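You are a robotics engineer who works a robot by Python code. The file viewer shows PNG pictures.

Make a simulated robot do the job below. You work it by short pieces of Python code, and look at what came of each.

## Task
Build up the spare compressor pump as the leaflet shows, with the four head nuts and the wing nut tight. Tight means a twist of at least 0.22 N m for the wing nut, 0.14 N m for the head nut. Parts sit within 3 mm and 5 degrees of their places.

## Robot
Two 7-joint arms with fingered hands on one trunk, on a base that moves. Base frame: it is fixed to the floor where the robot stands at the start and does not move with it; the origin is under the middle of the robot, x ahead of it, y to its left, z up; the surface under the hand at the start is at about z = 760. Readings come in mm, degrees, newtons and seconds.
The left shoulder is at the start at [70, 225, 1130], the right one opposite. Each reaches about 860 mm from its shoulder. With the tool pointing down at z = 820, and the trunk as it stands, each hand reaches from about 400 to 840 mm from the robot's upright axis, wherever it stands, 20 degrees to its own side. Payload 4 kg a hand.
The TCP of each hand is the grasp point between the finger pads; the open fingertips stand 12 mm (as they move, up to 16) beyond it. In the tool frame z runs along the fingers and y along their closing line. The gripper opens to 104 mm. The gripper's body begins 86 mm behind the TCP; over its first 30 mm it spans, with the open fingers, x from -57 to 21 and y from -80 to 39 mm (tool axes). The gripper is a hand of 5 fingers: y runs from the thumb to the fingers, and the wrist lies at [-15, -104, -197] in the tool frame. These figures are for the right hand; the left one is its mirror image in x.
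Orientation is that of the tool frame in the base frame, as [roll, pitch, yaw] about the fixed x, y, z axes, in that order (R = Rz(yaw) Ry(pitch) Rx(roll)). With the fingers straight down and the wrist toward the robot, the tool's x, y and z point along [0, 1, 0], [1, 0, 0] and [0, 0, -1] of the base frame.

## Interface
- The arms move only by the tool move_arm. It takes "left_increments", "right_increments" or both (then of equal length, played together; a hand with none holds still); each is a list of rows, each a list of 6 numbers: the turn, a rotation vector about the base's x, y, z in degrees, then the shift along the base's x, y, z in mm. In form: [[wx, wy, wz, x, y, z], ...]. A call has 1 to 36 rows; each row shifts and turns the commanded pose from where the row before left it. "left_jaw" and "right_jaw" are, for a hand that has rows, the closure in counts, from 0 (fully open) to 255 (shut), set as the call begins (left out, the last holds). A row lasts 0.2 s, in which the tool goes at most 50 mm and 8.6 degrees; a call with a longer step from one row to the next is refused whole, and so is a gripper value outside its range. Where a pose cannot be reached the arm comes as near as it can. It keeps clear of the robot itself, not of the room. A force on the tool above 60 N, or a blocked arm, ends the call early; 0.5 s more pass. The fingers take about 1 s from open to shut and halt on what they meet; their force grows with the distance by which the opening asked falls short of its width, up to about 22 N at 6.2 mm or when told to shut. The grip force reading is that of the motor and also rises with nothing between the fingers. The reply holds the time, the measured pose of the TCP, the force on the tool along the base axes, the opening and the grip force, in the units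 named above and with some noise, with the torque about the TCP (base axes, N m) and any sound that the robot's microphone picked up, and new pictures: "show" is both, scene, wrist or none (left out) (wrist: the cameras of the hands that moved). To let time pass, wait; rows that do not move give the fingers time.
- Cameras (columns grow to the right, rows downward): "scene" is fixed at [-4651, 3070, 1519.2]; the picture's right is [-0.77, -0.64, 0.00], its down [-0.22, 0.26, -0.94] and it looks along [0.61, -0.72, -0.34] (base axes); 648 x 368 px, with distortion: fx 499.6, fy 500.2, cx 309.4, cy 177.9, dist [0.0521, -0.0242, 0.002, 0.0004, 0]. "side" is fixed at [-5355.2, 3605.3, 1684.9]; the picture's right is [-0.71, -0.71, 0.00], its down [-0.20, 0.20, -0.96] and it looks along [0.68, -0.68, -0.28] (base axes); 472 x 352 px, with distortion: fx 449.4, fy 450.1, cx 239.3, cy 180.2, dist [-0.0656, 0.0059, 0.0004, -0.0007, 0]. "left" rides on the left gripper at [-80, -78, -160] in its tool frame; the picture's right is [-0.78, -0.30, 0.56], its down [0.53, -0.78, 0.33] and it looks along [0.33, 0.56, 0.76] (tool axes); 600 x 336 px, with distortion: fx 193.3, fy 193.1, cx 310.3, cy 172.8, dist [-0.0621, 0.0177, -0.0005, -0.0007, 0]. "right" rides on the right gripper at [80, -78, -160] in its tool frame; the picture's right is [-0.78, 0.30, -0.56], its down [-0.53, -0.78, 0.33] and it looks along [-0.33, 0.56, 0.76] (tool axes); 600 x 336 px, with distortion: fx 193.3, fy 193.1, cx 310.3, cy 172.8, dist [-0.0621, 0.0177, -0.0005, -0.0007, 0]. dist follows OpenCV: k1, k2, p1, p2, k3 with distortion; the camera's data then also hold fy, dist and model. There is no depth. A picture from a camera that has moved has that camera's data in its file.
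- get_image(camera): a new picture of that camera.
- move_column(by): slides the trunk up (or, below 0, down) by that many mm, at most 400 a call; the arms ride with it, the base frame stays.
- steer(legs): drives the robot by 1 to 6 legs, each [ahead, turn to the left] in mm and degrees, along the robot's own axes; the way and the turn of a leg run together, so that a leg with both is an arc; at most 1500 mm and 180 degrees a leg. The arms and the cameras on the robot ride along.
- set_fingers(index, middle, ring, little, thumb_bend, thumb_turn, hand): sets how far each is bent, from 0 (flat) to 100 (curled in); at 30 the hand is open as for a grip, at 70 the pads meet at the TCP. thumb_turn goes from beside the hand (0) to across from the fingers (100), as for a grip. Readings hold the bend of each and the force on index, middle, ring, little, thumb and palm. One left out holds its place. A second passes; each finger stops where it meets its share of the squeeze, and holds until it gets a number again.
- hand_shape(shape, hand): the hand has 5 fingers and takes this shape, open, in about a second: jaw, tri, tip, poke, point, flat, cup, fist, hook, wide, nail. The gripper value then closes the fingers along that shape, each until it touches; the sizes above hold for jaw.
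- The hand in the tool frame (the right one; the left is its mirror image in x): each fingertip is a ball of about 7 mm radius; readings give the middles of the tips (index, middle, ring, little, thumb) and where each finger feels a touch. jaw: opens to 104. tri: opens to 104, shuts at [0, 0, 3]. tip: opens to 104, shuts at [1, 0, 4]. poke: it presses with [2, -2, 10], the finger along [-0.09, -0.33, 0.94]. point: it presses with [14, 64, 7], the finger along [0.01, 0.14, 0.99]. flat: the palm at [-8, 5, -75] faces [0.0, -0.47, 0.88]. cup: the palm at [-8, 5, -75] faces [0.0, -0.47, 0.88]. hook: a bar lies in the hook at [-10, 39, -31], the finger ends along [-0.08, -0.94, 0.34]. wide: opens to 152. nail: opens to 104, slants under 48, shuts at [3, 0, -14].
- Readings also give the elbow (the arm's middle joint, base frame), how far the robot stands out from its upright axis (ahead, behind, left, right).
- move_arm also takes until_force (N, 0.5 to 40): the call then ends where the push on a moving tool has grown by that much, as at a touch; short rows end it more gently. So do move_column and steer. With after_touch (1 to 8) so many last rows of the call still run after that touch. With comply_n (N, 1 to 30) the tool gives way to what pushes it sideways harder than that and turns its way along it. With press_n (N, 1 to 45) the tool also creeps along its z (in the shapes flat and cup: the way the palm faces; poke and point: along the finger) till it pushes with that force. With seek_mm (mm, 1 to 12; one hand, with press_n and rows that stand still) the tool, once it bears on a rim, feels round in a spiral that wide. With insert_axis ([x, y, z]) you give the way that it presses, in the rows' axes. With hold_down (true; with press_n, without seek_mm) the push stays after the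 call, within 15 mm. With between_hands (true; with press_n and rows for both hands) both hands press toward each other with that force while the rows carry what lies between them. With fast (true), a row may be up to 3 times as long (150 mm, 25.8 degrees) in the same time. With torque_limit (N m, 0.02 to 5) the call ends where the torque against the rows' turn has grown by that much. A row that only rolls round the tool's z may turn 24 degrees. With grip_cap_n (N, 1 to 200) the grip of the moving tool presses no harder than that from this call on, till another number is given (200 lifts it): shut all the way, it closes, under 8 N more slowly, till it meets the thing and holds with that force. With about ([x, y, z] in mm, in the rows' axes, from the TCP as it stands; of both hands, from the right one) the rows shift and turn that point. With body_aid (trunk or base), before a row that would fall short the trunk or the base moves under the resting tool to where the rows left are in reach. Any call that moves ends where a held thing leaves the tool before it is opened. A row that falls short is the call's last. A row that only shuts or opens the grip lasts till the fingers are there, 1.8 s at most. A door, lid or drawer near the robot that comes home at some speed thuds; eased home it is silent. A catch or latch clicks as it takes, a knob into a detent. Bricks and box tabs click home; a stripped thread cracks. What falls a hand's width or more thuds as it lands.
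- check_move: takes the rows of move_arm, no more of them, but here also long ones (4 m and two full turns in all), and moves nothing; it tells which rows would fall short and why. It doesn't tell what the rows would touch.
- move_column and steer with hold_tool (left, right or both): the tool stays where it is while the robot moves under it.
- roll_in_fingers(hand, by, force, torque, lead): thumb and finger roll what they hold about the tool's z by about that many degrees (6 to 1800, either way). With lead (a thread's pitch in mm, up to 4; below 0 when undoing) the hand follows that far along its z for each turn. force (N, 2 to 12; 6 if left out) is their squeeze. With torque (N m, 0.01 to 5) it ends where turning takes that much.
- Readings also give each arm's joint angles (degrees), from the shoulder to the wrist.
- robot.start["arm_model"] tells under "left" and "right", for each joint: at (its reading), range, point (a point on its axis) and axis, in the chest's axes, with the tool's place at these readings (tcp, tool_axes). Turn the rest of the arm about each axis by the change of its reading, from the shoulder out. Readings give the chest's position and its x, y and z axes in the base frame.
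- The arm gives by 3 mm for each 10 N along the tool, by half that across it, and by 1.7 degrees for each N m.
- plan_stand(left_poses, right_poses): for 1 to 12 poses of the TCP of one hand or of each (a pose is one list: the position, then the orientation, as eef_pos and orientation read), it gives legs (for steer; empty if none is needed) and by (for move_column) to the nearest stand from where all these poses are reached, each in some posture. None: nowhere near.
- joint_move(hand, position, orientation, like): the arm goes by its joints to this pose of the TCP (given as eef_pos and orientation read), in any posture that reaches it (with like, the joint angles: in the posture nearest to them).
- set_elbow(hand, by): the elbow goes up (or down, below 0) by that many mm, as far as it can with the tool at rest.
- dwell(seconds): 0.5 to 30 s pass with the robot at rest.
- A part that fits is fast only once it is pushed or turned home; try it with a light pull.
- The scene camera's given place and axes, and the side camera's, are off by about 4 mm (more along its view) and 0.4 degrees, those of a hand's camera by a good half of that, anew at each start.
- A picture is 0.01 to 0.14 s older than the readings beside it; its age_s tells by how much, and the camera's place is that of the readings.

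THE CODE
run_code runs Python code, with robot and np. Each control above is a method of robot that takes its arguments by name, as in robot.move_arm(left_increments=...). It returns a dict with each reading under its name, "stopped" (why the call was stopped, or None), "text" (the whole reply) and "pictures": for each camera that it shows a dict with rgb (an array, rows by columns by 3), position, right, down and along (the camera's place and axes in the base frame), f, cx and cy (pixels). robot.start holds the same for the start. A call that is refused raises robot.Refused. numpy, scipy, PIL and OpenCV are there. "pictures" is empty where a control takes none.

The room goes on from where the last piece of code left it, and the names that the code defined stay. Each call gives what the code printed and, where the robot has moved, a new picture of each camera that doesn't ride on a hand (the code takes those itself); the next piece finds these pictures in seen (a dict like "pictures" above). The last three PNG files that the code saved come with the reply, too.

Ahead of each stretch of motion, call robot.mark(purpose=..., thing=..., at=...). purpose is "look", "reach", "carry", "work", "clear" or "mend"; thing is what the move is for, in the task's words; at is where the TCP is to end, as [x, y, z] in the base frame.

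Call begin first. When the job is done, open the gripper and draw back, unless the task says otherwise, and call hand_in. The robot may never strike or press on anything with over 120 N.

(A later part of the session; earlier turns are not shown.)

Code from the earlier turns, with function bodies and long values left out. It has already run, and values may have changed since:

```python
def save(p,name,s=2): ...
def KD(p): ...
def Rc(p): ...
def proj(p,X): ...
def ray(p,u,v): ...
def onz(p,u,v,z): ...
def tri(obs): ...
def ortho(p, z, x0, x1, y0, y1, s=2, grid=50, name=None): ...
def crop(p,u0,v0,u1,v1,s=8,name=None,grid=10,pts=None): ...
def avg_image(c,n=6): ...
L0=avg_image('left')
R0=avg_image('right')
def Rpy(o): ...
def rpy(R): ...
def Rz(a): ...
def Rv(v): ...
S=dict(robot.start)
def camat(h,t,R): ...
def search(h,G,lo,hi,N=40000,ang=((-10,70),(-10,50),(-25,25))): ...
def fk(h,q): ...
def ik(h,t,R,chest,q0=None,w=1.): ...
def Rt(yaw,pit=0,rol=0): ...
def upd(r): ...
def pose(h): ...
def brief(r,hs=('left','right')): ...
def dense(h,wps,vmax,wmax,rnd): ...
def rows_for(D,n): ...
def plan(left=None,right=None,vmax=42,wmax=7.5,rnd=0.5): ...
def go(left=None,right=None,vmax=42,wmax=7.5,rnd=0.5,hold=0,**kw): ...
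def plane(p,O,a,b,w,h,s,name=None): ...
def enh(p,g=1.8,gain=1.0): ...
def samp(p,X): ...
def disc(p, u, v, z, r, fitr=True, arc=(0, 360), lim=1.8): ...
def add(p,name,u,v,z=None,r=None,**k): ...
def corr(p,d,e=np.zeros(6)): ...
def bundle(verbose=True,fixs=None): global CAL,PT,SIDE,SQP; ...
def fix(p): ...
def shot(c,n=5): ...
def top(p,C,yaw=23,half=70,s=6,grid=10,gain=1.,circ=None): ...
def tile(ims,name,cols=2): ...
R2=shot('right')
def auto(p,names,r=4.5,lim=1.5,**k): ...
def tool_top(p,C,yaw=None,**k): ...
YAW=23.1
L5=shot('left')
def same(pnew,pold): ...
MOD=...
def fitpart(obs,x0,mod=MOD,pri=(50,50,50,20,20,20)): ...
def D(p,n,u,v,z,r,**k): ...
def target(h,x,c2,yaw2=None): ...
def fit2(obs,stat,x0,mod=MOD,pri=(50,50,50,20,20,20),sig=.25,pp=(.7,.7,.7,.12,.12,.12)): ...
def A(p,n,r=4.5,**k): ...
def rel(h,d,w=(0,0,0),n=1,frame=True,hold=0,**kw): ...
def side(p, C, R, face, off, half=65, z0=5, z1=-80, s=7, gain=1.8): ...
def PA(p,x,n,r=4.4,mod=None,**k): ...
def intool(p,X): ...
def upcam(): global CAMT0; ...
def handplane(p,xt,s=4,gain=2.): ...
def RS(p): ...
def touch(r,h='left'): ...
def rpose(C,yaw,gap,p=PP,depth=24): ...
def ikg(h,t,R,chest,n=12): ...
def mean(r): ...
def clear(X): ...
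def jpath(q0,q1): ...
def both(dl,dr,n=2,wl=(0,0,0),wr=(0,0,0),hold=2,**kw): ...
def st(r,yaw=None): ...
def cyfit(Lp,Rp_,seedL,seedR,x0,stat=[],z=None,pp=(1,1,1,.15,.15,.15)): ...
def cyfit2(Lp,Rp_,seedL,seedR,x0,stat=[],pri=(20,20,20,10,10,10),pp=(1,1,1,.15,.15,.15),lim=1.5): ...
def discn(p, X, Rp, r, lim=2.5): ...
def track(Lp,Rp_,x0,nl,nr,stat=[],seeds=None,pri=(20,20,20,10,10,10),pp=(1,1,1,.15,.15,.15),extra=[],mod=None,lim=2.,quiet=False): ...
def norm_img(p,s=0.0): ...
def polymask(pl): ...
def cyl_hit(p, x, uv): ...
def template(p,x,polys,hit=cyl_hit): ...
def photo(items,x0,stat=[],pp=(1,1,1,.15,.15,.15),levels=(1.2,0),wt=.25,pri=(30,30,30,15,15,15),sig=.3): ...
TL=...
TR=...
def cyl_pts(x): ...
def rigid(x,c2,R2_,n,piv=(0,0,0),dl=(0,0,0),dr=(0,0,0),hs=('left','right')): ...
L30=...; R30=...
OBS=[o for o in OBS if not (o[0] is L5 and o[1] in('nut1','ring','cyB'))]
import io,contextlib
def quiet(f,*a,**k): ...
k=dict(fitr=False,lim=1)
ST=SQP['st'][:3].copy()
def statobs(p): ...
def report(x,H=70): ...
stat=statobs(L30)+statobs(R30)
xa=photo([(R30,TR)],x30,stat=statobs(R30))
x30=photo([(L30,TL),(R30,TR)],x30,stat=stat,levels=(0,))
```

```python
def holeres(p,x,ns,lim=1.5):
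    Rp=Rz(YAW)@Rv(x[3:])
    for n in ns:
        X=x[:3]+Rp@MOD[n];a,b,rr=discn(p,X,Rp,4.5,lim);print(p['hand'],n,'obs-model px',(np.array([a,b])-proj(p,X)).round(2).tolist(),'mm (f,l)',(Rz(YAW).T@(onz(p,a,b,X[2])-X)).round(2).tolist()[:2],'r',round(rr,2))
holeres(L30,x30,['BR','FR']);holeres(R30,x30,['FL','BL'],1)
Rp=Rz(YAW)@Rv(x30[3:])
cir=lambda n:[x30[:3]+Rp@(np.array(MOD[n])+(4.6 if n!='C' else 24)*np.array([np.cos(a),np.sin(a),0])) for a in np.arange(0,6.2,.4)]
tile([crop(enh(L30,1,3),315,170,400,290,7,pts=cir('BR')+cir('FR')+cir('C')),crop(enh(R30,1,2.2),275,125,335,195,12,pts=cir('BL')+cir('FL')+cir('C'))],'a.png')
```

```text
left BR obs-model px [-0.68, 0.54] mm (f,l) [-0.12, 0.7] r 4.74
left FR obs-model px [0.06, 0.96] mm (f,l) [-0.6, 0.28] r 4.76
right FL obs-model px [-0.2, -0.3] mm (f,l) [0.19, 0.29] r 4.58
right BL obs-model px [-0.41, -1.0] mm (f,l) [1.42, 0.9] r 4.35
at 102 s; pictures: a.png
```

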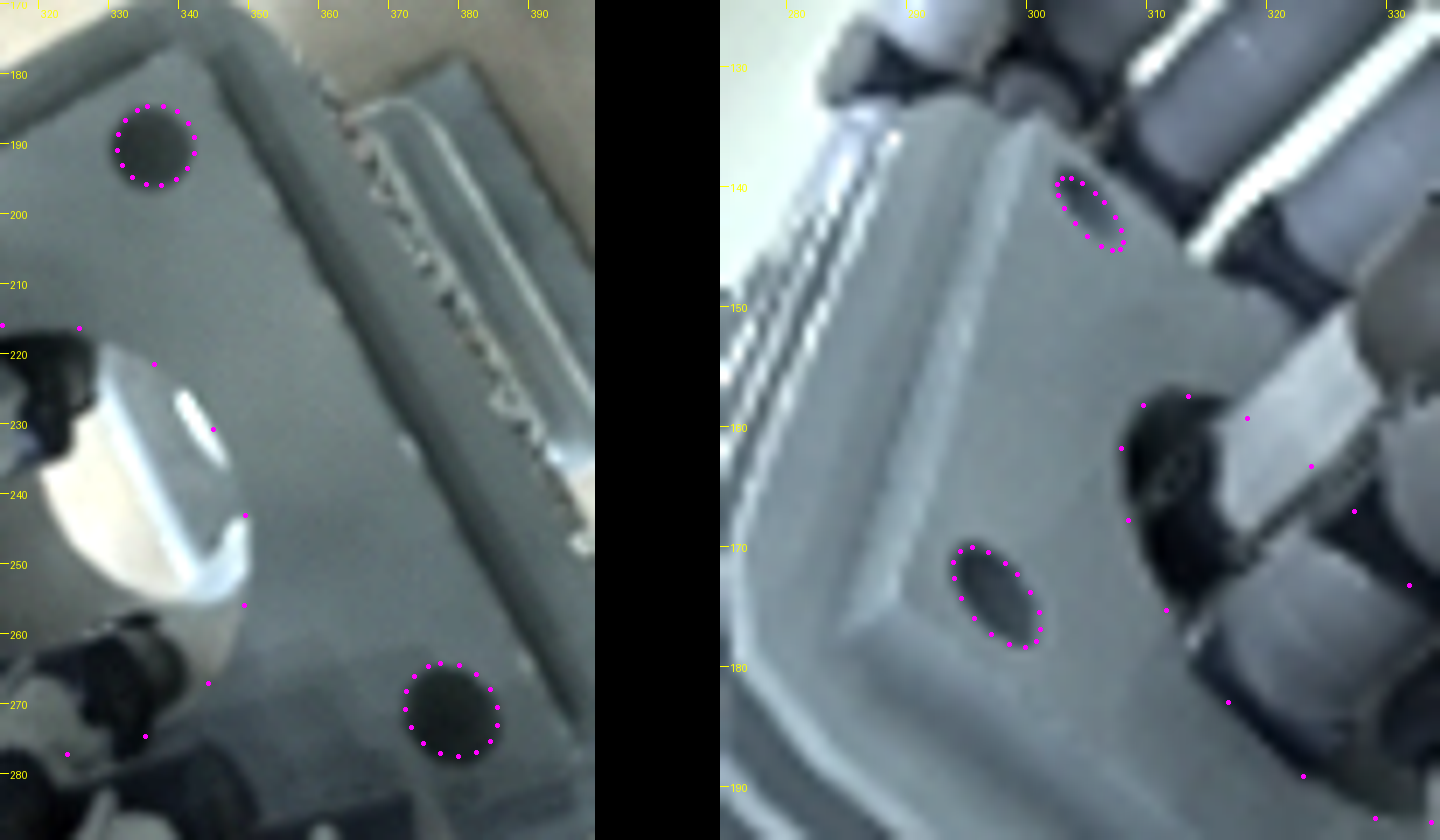

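```python
xe=x30+np.r_[Rz(YAW)@[-.15,.4,0],0,.1,.25]
a=rigid(xe,ST+[0,0,70+4.5],Rz(SQP['st'][3]),3,piv=(0,0,-70))
r=upd(robot.move_arm(**a));st(r)
L31=shot('left',2);R31=shot('right',2)
def autostat(p,names):
    out=[]
    for n in names:
        rr={'lid':3.3,'filt':26.5,'ring':5.7,'pist':21.8}.get(n,3.9 if n.startswith('nut') else 4.4)
        q=proj(p,PT[n])
        if not(6<q[0]<594 and 6<q[1]<331): continue
        a_,b_,_=disc(p,q[0],q[1],PT[n][2],rr,fitr=False,lim=1.8);out.append((p,n,a_,b_))
    return out
SL=['nut1','nut2','nut3','nut4','lid','filt','ring','vpBR','vpBL','g2BR'];SR=['nut1','nut2','nut3','nut4','lid','hdFR','hdBR']
x31=photo([(L31,TL),(R31,TR)],np.r_[ST+[0,0,74.5],0,0,0],stat=autostat(L31,SL)+autostat(R31,SR));report(x31);holeres(L31,x31,['BR','FR']);holeres(R31,x31,['FL'],1)
```

```text
t 102.9 None
left [641.2, 118.7, 1019.6] [-163.4, 5.5, 114.5] F(u,v,z) [ -3.5  -0.4 -12.2] T [0.03, -0.3, -0.02] ff [8.9, 5.2, 2.5, 0.1, 20.7, 0.0]
    [[-5.0, 23.5, 4.6], [10.1, 23.0, 3.9], [28.1, 22.5, 0.5], [41.7, 19.8, -11.9], [-0.1, -15.5, 2.0]] ['left_touch: [[-4.6, 18.7, 5.0], [11.5, 19.0, 5.2], [27.5, 18.1, 1.1], -, [-0.8, -11.4, 1.4]]']
right [573.6, 88.2, 1032.8] [158.1, 5.5, 114.7] F(u,v,z) [  4.5   0.6 -12. ] T [-0.01, 0.32, 0.06] ff [22.1, 0.1, 0.0, 0.1, 18.5, 0.0]
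    [[0.3, 19.7, 4.3], [-8.9, -2.1, -58.2], [-26.2, -4.4, -66.4], [-36.9, -5.0, -71.1], [1.8, -17.3, 3.5]] ['right_touch: [[0.8, 17.3, 2.4], -, -, -, [2.2, -14.5, 5.5]]']
left ncc 0.60 tcp in part [ 35.6   1.9 -32.4] rpy in part [-163.     5.4   91.3] cam corr [-0.24, -0.53, 0.37, 0.01, 0.14, -0.05]
right ncc 0.84 tcp in part [-39.8   1.6 -19.8] rpy in part [158.4   5.5  91.6] cam corr [0.25, 0.9, -0.53, -0.03, -0.02, -0.01]
lnut1(0.1,0.0) lnut2(0.1,0.1) lnut3(0.0,-0.1) lnut4(-0.0,0.1) llid(-0.1,-0.1) lfilt(0.1,-0.1) lring(-0.0,0.1) lvpBR(-0.0,-0.0) lvpBL(-0.0,-0.0) lg2BR(0.0,0.0) rnut1(0.1,0.1) rnut2(-0.1,0.1) rnut3(0.0,-0.1) rnut4(-0.0,-0.0) rlid(-0.1,-0.2) rhdFR(0.1,-0.1) rhdBR(-0.2,0.1)
pose [ 609.71  103.12 1053.12   -0.11   -0.26    0.08] sd [0.38 0.36 0.39 0.15 0.16 0.1 ] rpy [-0.11 -0.26 23.18]
base rel studs (f,l,z) [-0.15, -0.57, 4.67] top [-0.47, -0.45, 74.67] rpy [-0.11, -0.26, 0.1]
left BR obs-model px [-0.65, 0.5] mm (f,l) [-0.1, 0.66] r 4.7
left FR obs-model px [0.31, 0.9] mm (f,l) [-0.62, 0.11] r 4.78
right FL obs-model px [-0.07, -0.24] mm (f,l) [0.25, 0.14] r 4.64
at 103 s; pictures: scene, side
```

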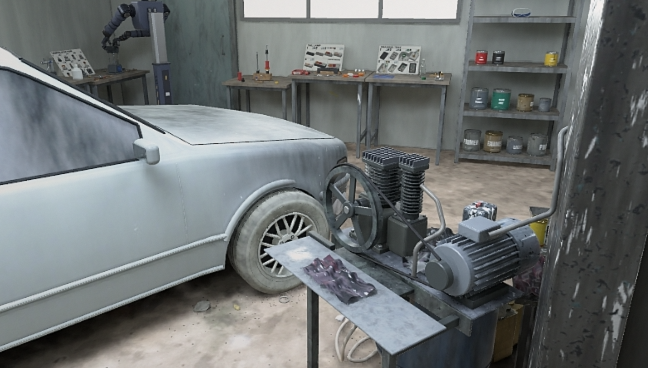

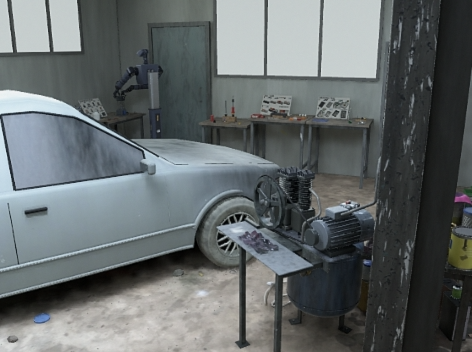

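```python
d0=Rz(YAW)@[.3,.25,0]
rows=[np.r_[0,0,0,d0+[0,0,-2]].tolist()]+[[0,0,0,0,0,z] for z in(-2.5,-2.5,-3,-4,-4,-4)]
r=upd(robot.move_arm(left_increments=rows,right_increments=rows,until_force=4));st(r)
L32=shot('left',2);R32=shot('right',2)
x32=photo([(L32,TL),(R32,TR)],np.r_[ST[:2],r['left_eef_pos'][2]+33,0,0,0],stat=autostat(L32,SL)+autostat(R32,SR));report(x32)
crop(enh(R32,1,1.6),160,110,380,300,5,'a.png')
```

```text
t 105.0 None
left [643.3, 117.8, 998.0] [-163.4, 5.7, 114.5] F(u,v,z) [ -0.7  -0.7 -12.1] T [0.0, -0.33, -0.02] ff [9.6, 5.8, 3.0, 0.3, 19.5, 0.0]
    [[-5.0, 23.5, 4.6], [10.1, 23.0, 3.9], [28.1, 22.5, 0.5], [41.7, 19.8, -11.9], [-0.1, -15.5, 2.0]] ['left_touch: [[-5.7, 18.9, 5.5], [11.1, 18.9, 4.3], [27.9, 18.1, 0.8], [41.4, 15.4, -9.9], [-0.1, -11.6, 0.8]]']
right [572.5, 88.7, 1011.2] [158.6, 5.5, 114.5] F(u,v,z) [  0.1  -0.  -10.8] T [-0.01, 0.26, 0.01] ff [20.9, 0.0, 0.0, 0.1, 19.9, 0.0]
    [[0.0, 19.9, 3.9], [-8.9, -2.1, -58.2], [-26.2, -4.4, -66.4], [-36.9, -5.0, -71.1], [1.8, -17.3, 3.5]] ['right_touch: [[0.3, 16.5, 3.7], -, -, -, [2.0, -14.4, 5.4]]']
left ncc 0.55 tcp in part [ 35.5   1.6 -32.2] rpy in part [-162.9    5.4   91.2] cam corr [-0.58, -0.28, -1.06, -0.1, 0.07, -0.0]
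right ncc 0.85 tcp in part [-39.8   2.  -19.2] rpy in part [159.    5.4  91.3] cam corr [-0.06, 0.06, 0.3, 0.05, 0.09, 0.08]
lnut1(0.1,0.0) lnut2(0.1,0.1) lnut3(0.1,-0.1) lnut4(0.0,0.2) llid(-0.1,-0.1) lfilt(-0.1,-0.1) lring(-0.1,0.1) lvpBR(-0.0,-0.0) lvpBL(-0.0,0.1) lg2BR(-0.1,-0.0) rnut1(-0.0,0.0) rnut2(0.0,0.1) rnut3(-0.2,-0.2) rnut4(0.0,-0.3) rlid(0.1,0.1) rhdFR(0.0,-0.1) rhdBR(0.0,0.2)
pose [ 610.47  103.49 1031.1    -0.12   -0.52    0.18] sd [0.36 0.35 0.37 0.15 0.16 0.1 ] rpy [-0.12 -0.52 23.28]
base rel studs (f,l,z) [1.01, -0.54, -17.35] top [0.37, -0.4, 52.65] rpy [-0.12, -0.52, 0.2]
at 105 s; pictures: scene, side, a.png
```

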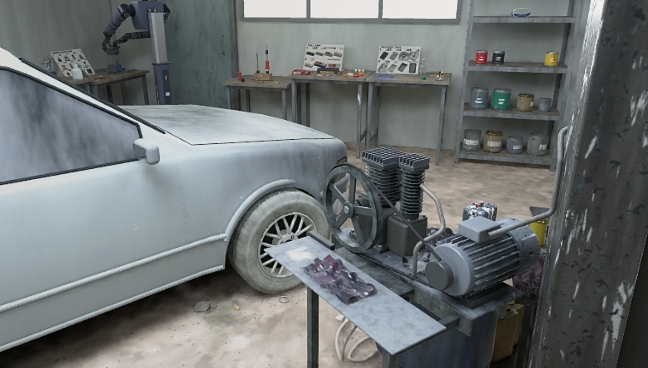

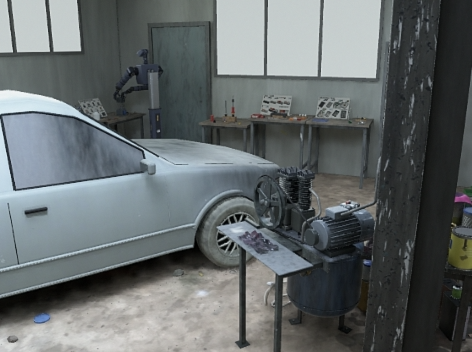

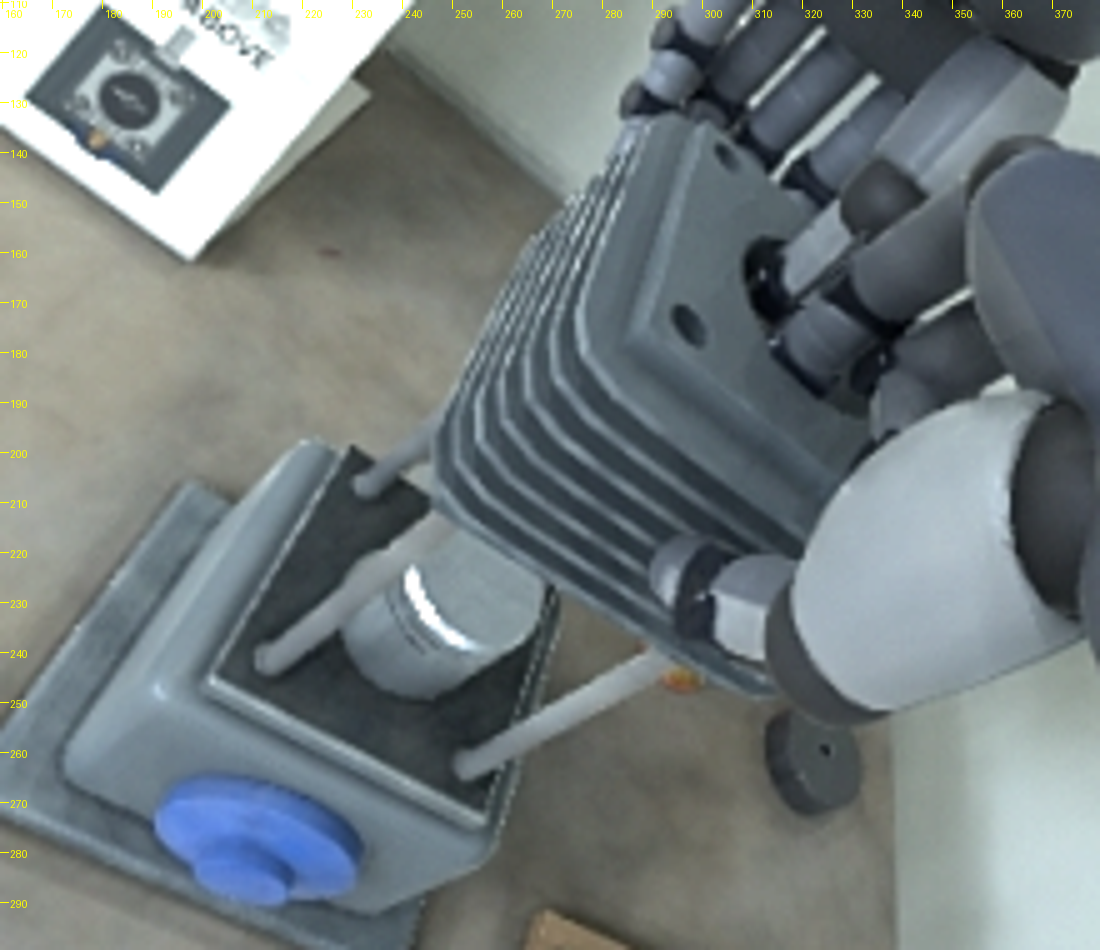

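```python
r=upd(robot.move_column(by=-92,until_force=6));st(r)
L33=shot('left',2);R33=shot('right',2)
tile([crop(enh(L33,1,2.6),260,140,450,336,4),crop(enh(R33,1,1.6),190,110,380,300,4)],'a.png')
```

```text
t 111.4 None
left [641.7, 118.6, 907.6] [-163.4, 5.7, 114.4] F(u,v,z) [ -2.8  -1.  -11.6] T [-0.03, -0.25, -0.05] ff [8.1, 5.8, 2.6, 0.4, 19.0, 0.0]
    [[-5.0, 23.4, 4.2], [10.1, 23.0, 3.9], [27.2, 23.2, 0.1], [41.7, 19.8, -11.9], [-0.1, -15.5, 2.0]] ['left_touch: [[-5.6, 19.0, 4.4], [11.9, 19.0, 4.4], [27.1, 18.2, 1.2], [41.9, 14.8, -9.8], [0.2, -11.0, 1.1]]']
right [572.4, 89.1, 919.6] [158.6, 5.6, 114.6] F(u,v,z) [  2.8  -0.2 -10.3] T [-0.02, 0.26, -0.05] ff [21.8, 0.0, 0.8, 0.1, 19.2, 0.0]
    [[0.0, 19.9, 3.9], [-8.9, -2.1, -58.2], [-26.2, -4.4, -66.4], [-36.9, -5.0, -71.1], [1.3, -18.5, 2.8]] ['right_touch: [[0.8, 16.5, 2.9], -, [-35.9, 19.3, -34.3], -, [0.6, -12.9, 4.8]]']
at 111 s; pictures: scene, side, a.png
```

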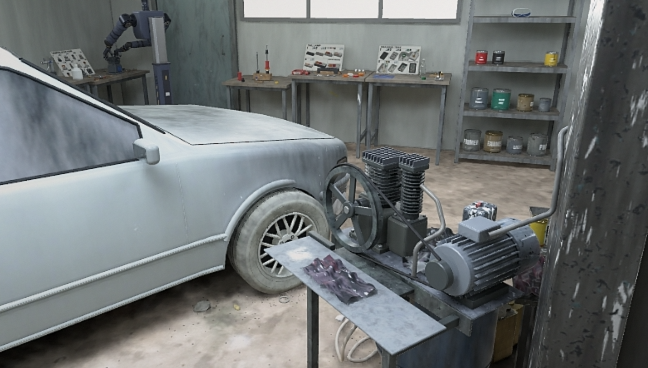

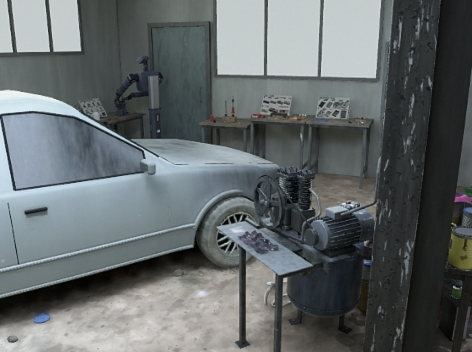

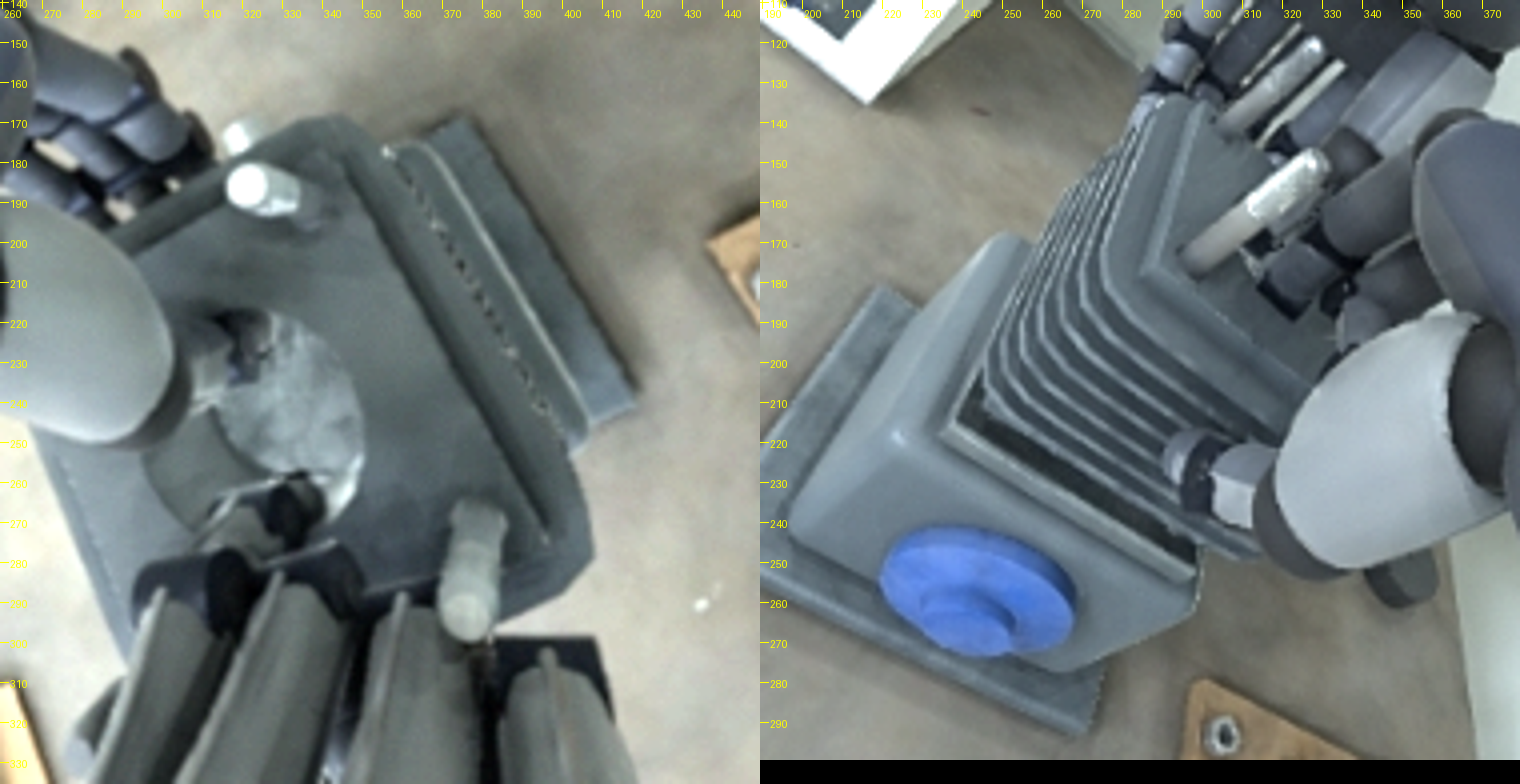

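```python
rows=[[0,0,0,0,0,-3]]*6
r=upd(robot.move_arm(left_increments=rows,right_increments=rows,until_force=6));st(r)
L33=shot('left',2);R33=shot('right',2)
x33=photo([(L33,TL),(R33,TR)],np.r_[ST[:2],r['right_eef_pos'][2]+19,0,0,0],stat=autostat(L33,SL)+autostat(R33,SR));report(x33)
tile([crop(enh(L33,1,2.6),260,140,450,336,4),crop(enh(R33,1,1.6),190,110,380,300,4)],'a.png')
```

```text
t 112.9 stopped in row 5 (left hand): the force on the tool changed by as much as was asked; the commanded pose now lies on the row's line, as far along as the tool got
left [641.5, 118.1, 901.3] [-163.2, 5.7, 114.4] F(u,v,z) [ 1.6 -0.3 -8.7] T [0.02, -0.19, -0.15] ff [9.3, 6.8, 2.4, 1.2, 23.2, 0.0]
    [[-5.0, 23.4, 4.2], [10.1, 23.0, 3.9], [26.4, 24.3, -0.1], [42.5, 20.2, -12.1], [0.0, -14.7, 2.5]] ['left_touch: [[-6.2, 18.3, 5.4], [10.8, 19.2, 5.1], [27.3, 18.8, 2.2], [42.4, 15.7, -10.2], [1.7, -11.6, 3.9]]']
right [572.0, 89.8, 912.6] [158.5, 5.6, 114.6] F(u,v,z) [  1.3   1.1 -10.8] T [-0.03, 0.22, -0.08] ff [21.8, 0.0, 1.6, 0.1, 19.9, 0.1]
    [[0.0, 19.9, 3.9], [-8.9, -2.1, -58.2], [-25.5, -5.5, -65.1], [-36.9, -5.0, -71.1], [1.3, -18.5, 2.8]] ['right_touch: [[0.1, 16.9, 2.5], -, [-35.6, 21.0, -33.8], -, [1.7, -13.9, 3.5]]']
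left ncc 0.37 tcp in part [ 32.3   1.7 -27.7] rpy in part [-162.9    6.2   91.4] cam corr [-1.01, -0.14, -0.97, 0.01, -0.05, -0.13]
right ncc 0.79 tcp in part [-42.2   3.5 -15.7] rpy in part [158.9   6.4  91.4] cam corr [-0.85, -1.13, -0.16, -0.14, 0.08, 0.01]
lnut1(-0.1,-0.0) lnut2(-0.0,0.2) lnut3(-0.0,-0.0) lnut4(0.2,0.1) llid(-0.1,-0.2) lfilt(-0.2,0.0) lring(-0.3,-0.0) rnut1(-0.3,-0.5) rnut2(-0.3,-0.4) rnut3(0.5,1.0) rnut4(0.4,0.1) rlid(-0.2,0.6) rhdFR(0.3,0.0) rhdBR(-0.4,-0.0)
pose [612.76 103.5  928.99   0.61  -0.39  -0.06] sd [0.31 0.3  0.36 0.16 0.17 0.1 ] rpy [ 0.61 -0.39 23.04]
base rel studs (f,l,z) [2.96, -0.55, -119.45] top [2.49, -1.29, -49.46] rpy [0.61, -0.39, -0.05]
at 113 s; pictures: scene, side, a.png
```

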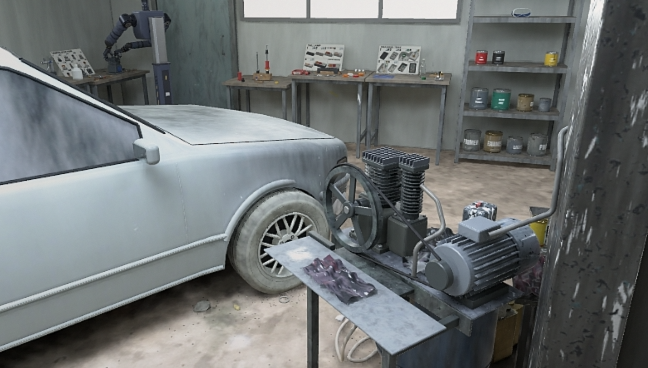

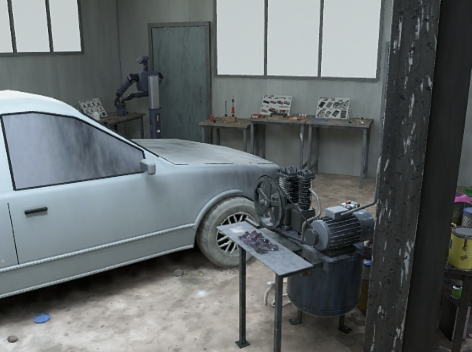

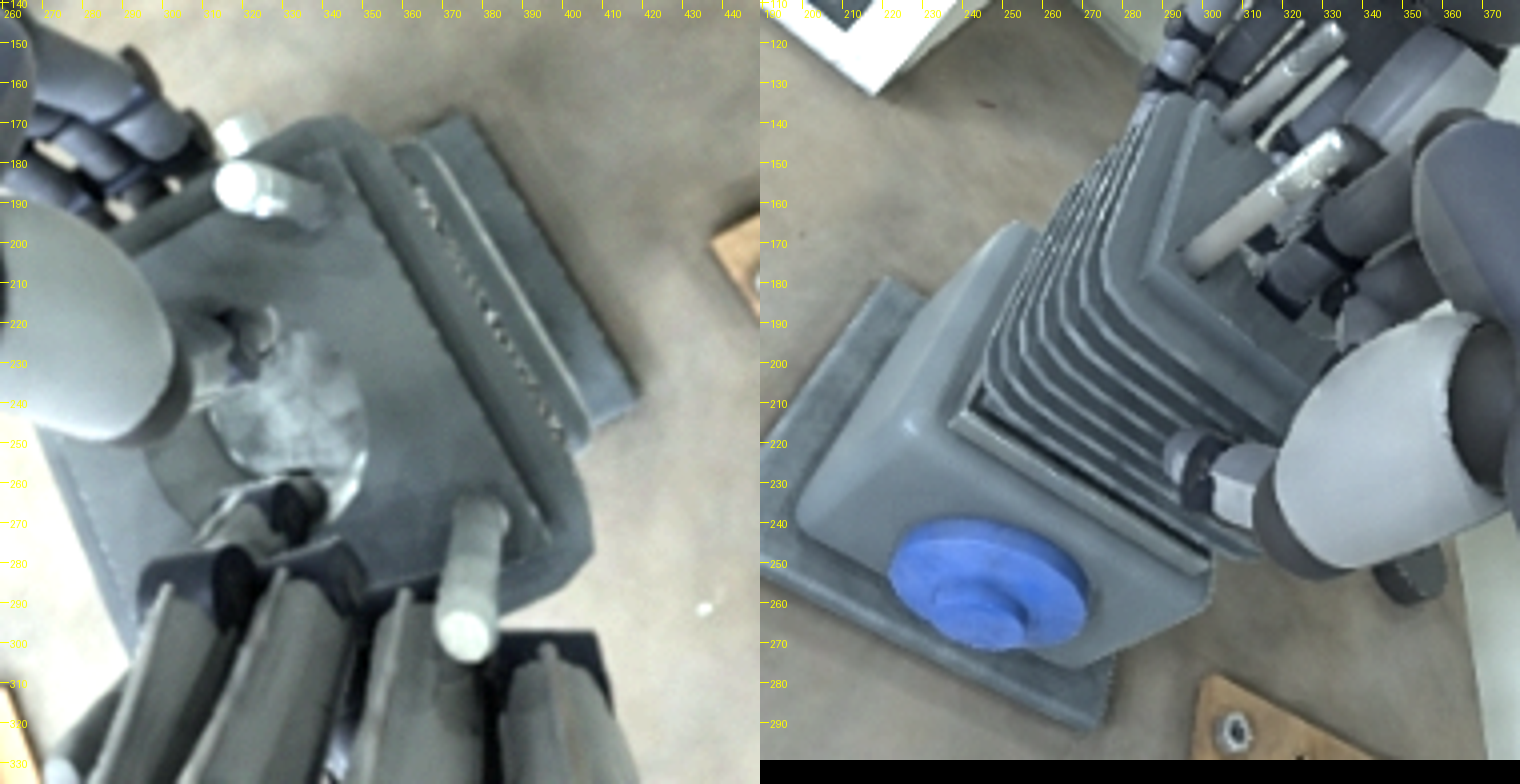

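```python
import inspect
pL=shot('left',3); pR=shot('right',3)
save(pL,'L.png'); save(pR,'R.png')
print(S.keys())
```

```text
dict_keys(['stopped', 'text', 'time', 'left_eef_pos', 'left_orientation', 'left_contact_force', 'left_torque', 'left_grip_width', 'left_grip_force', 'left_shape', 'left_bend', 'left_finger forces', 'left_fingertips', 'left_joint angles', 'left_elbow', 'right_eef_pos', 'right_orientation', 'right_contact_force', 'right_torque', 'right_grip_width', 'right_grip_force', 'right_shape', 'right_bend', 'right_finger forces', 'right_fingertips', 'right_joint angles', 'right_elbow', 'trunk travel left (down, up)', 'robot x, y, heading', 'stands out', 'chest position', 'chest axes', 'pictures', 'arm_model', "left joints allow a turn about the tool's z of", "right joints allow a turn about the tool's z of", 'left_mean force', 'left_touch', 'right_mean force', 'stopped in row 8 (left hand)', 'stopped in row 4 (left hand)', 'stopped in row 6 (left hand)', 'right_touch', 'stopped in row 5 (right hand)', 'stopped in row 5 (left hand)'])
at 113 s; pictures: L.png, R.png
```

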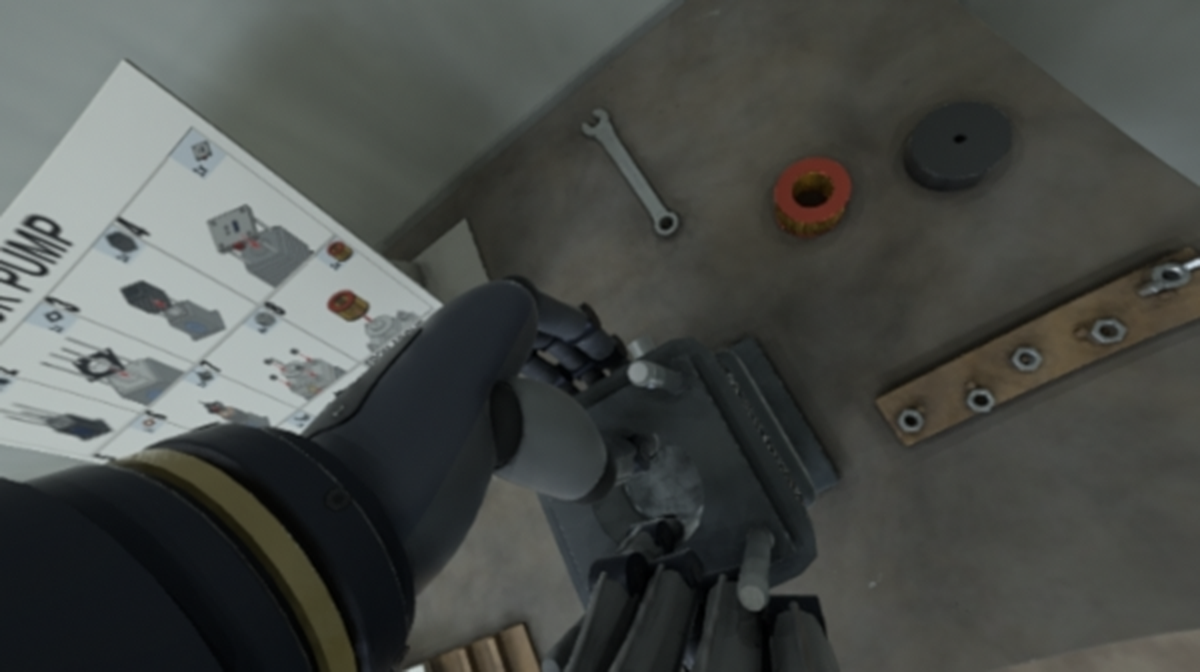

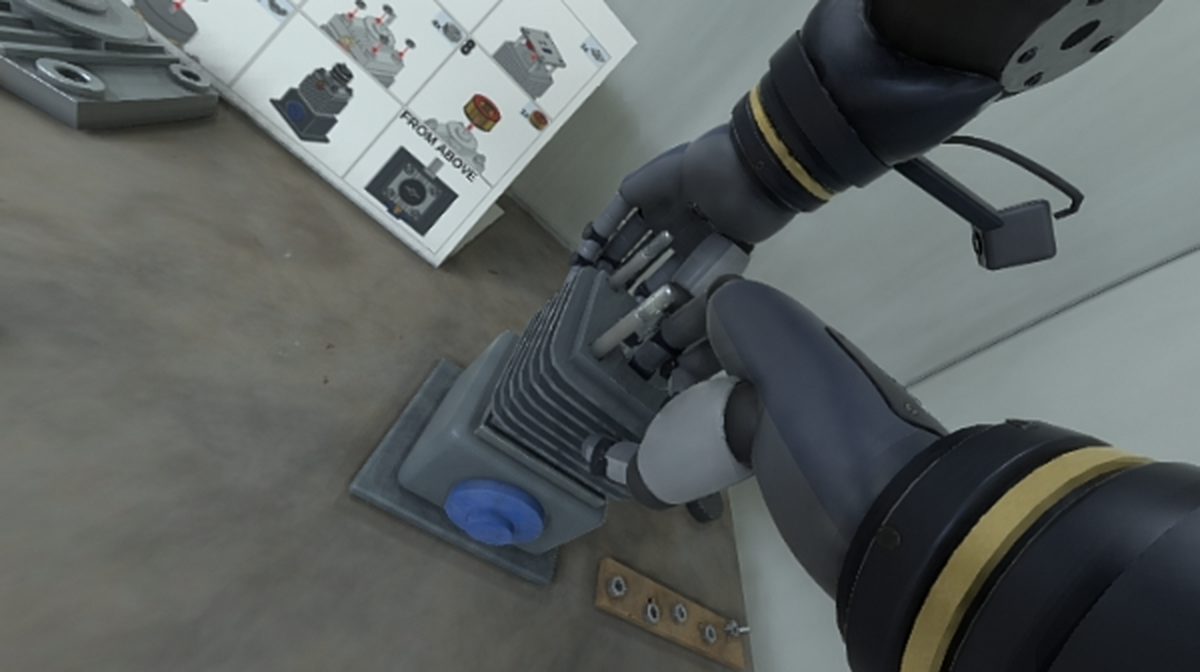

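```python
robot.mark(purpose="carry",thing="cylinder",at=[641.5,118.1,901.3])
r=both([0,0,0],[0,0,0],n=2,hold=2,grip_cap_n=11)
mean(r)
pR=shot('right',3);crop(pR,200,110,380,290,5,'R.png')
```

```text
t 114.2 None
left [641.7, 118.1, 901.4] [-163.1, 5.7, 114.4] F(u,v,z) [ 1.2  0.4 -7.6] T [-0.01, -0.05, -0.07] ff [4.5, 3.7, 1.3, 0.6, 13.7, 0.0]
    [[-5.0, 23.4, 4.2], [10.1, 23.0, 3.9], [27.5, 23.2, -0.7], [42.5, 20.2, -12.1], [0.1, -16.2, 4.1]] ['left_touch: [[-6.2, 19.0, 5.5], [11.1, 18.7, 5.3], [28.3, 18.8, 2.2], [41.9, 14.6, -9.9], [0.3, -12.9, 3.5]]']
right [571.8, 89.9, 912.8] [158.4, 5.6, 114.5] F(u,v,z) [  2.4  -0.2 -10.6] T [-0.0, 0.24, -0.01] ff [13.0, 0.0, 0.2, 0.0, 10.1, 0.1]
    [[0.0, 19.9, 3.9], [-8.9, -2.1, -58.2], [-26.2, -4.4, -66.2], [-36.9, -5.0, -71.1], [1.7, -18.8, 3.7]] ['right_touch: [[-0.1, 17.6, 3.1], -, -, -, [0.4, -14.0, 4.8]]']
['left_mean force: [0.92, 0.84, -7.63]', 'right_mean force: [2.33, 0.79, -10.58]']
at 114 s; pictures: scene, side, R.png
```

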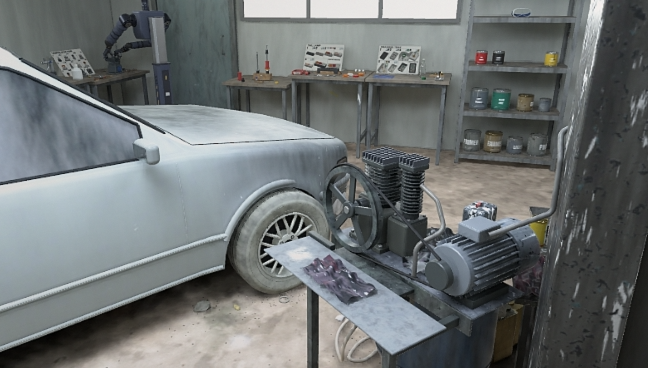

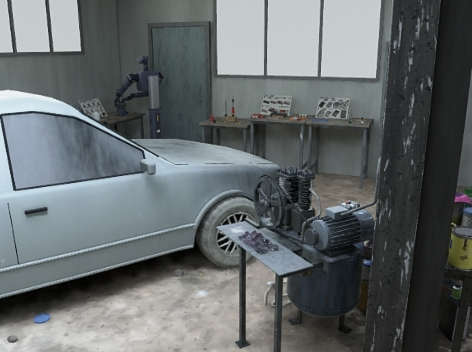

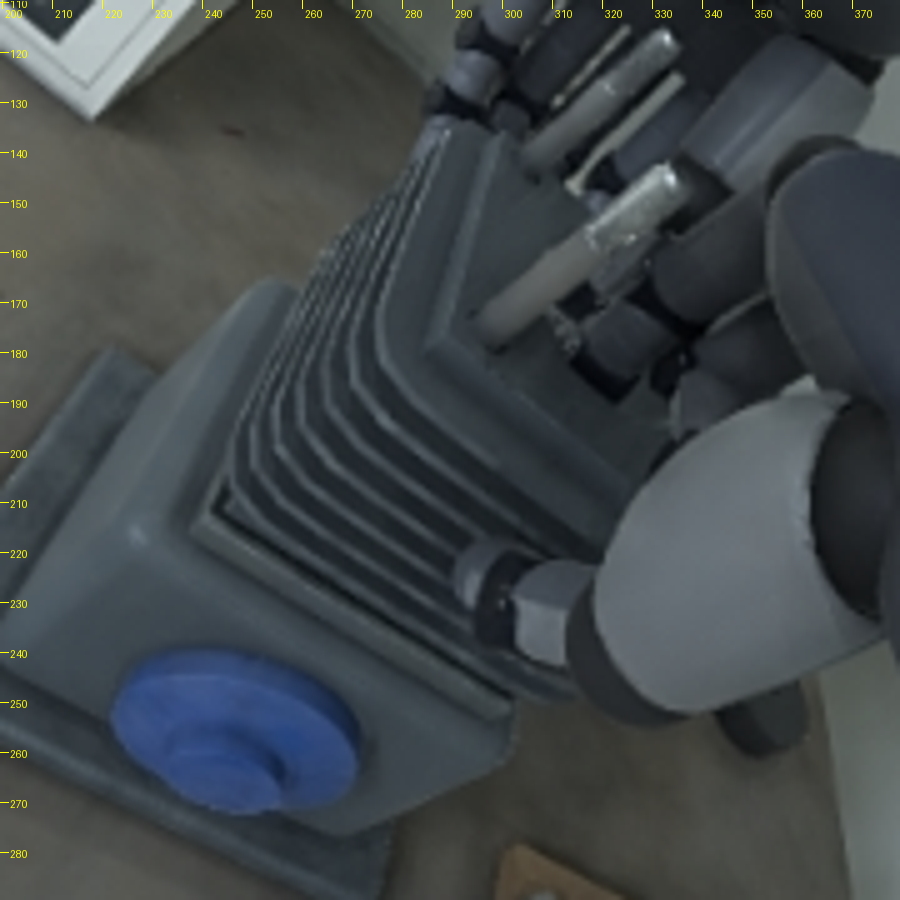

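```python
r=both([0,0,0],[0,0,0],n=2,hold=2,grip_cap_n=6)
mean(r)
pR=shot('right',3);crop(pR,200,110,380,290,5,'R.png')
```

```text
t 115.2 None
left [642.2, 118.5, 902.0] [-163.1, 5.7, 114.4] F(u,v,z) [ 1.7  0.5 -6.7] T [-0.05, -0.09, -0.09] ff [2.5, 3.0, 1.4, 0.6, 5.1, 0.0]
    [[-6.1, 24.5, 4.6], [10.1, 23.0, 3.9], [27.7, 22.4, 0.2], [42.1, 21.0, -12.1], [-1.0, -17.2, 2.9]] ['left_touch: [[-5.7, 18.6, 4.9], [11.5, 19.2, 5.7], [28.1, 18.1, 2.0], [42.0, 15.7, -10.5], [-0.8, -10.6, 1.4]]']
right [571.6, 89.8, 915.1] [158.2, 5.6, 114.4] F(u,v,z) [ 2.5 -0.4 -8. ] T [0.03, 0.11, -0.03] ff [6.7, 0.0, 0.1, 0.0, 4.5, 0.0]
    [[0.5, 20.4, 3.8], [-8.9, -2.1, -58.2], [-26.2, -4.4, -66.2], [-36.9, -5.0, -71.1], [1.7, -18.8, 3.7]] ['right_touch: [[-0.3, 17.4, 3.2], -, -, -, [0.8, -14.0, 4.9]]']
['left_mean force: [1.31, 1.19, -6.69]', 'right_mean force: [2.43, 0.63, -7.96]']
at 115 s; pictures: scene, side, R.png
```

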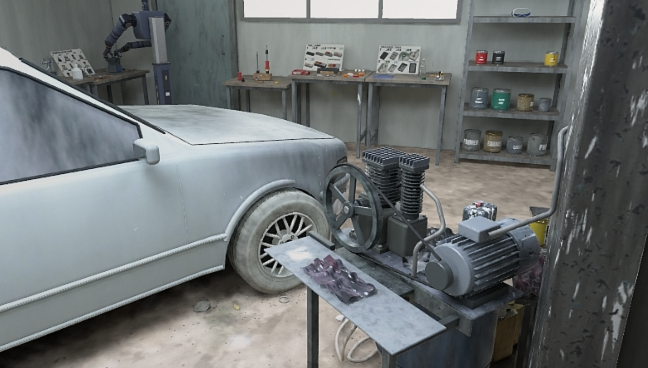

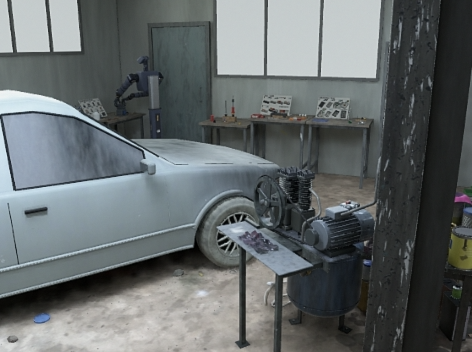

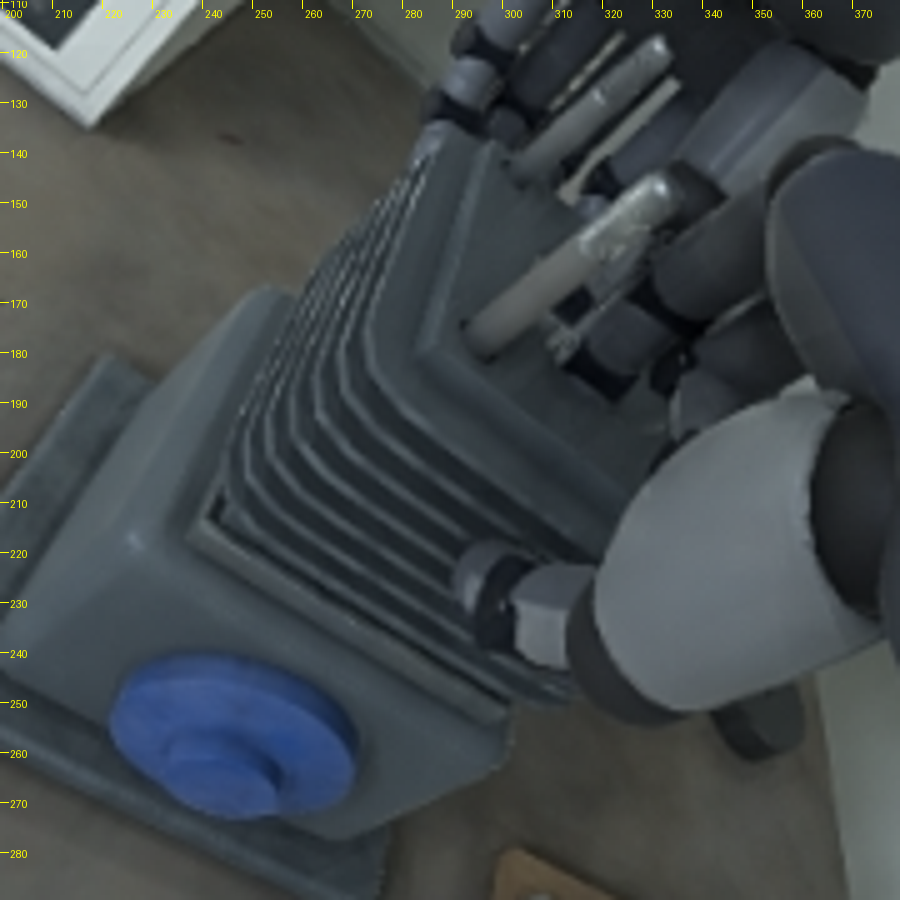

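```python
robot.mark(purpose="clear",thing="cylinder",at=[642,118,903])
r=both([0,0,1.5],[0,0,1.5],n=2,hold=2,left_jaw=193,right_jaw=162)
mean(r);print(r['left_grip_width'],r['right_grip_width'])
pR=shot('right',3);crop(pR,200,110,380,290,5,'R.png')
pL=shot('left',3);crop(enh(pL),240,150,420,330,5,'L.png')
```

```text
t 118.0 None
left [640.6, 117.9, 903.9] [-163.2, 5.7, 114.5] F(u,v,z) [ 2.3 -0.1 -0.8] T [0.01, -0.02, -0.02] ff [0.9, 1.8, 0.0, 0.0, 0.0, 0.0]
    [[-6.5, 26.4, 3.7], [10.5, 25.6, 4.4], [27.1, 26.9, 0.2], [43.0, 27.3, -13.1], [-0.8, -25.9, 2.6]] ['left_touch: [[-6.9, 19.1, 4.6], [10.7, 21.6, 5.9], -, -, -]']
right [571.7, 88.9, 913.1] [158.0, 5.7, 114.5] F(u,v,z) [-0.8  1.8 -0.4] T [-0.03, -0.04, -0.03] ff [0.0, 0.0, 0.8, 0.0, 0.0, 0.0]
    [[0.1, 26.3, 4.7], [-9.2, -2.9, -48.0], [-26.3, -6.4, -53.8], [-35.3, -9.0, -61.7], [0.4, -27.0, 3.8]] ['right_touch: [-, -, [-38.1, 23.8, -34.9], -, -]']
['left_mean force: [2.13, 0.83, -0.77]', 'right_mean force: [-1.52, 1.3, -0.43]']
36.5 37.5
at 118 s; pictures: scene, side, R.png, L.png
```

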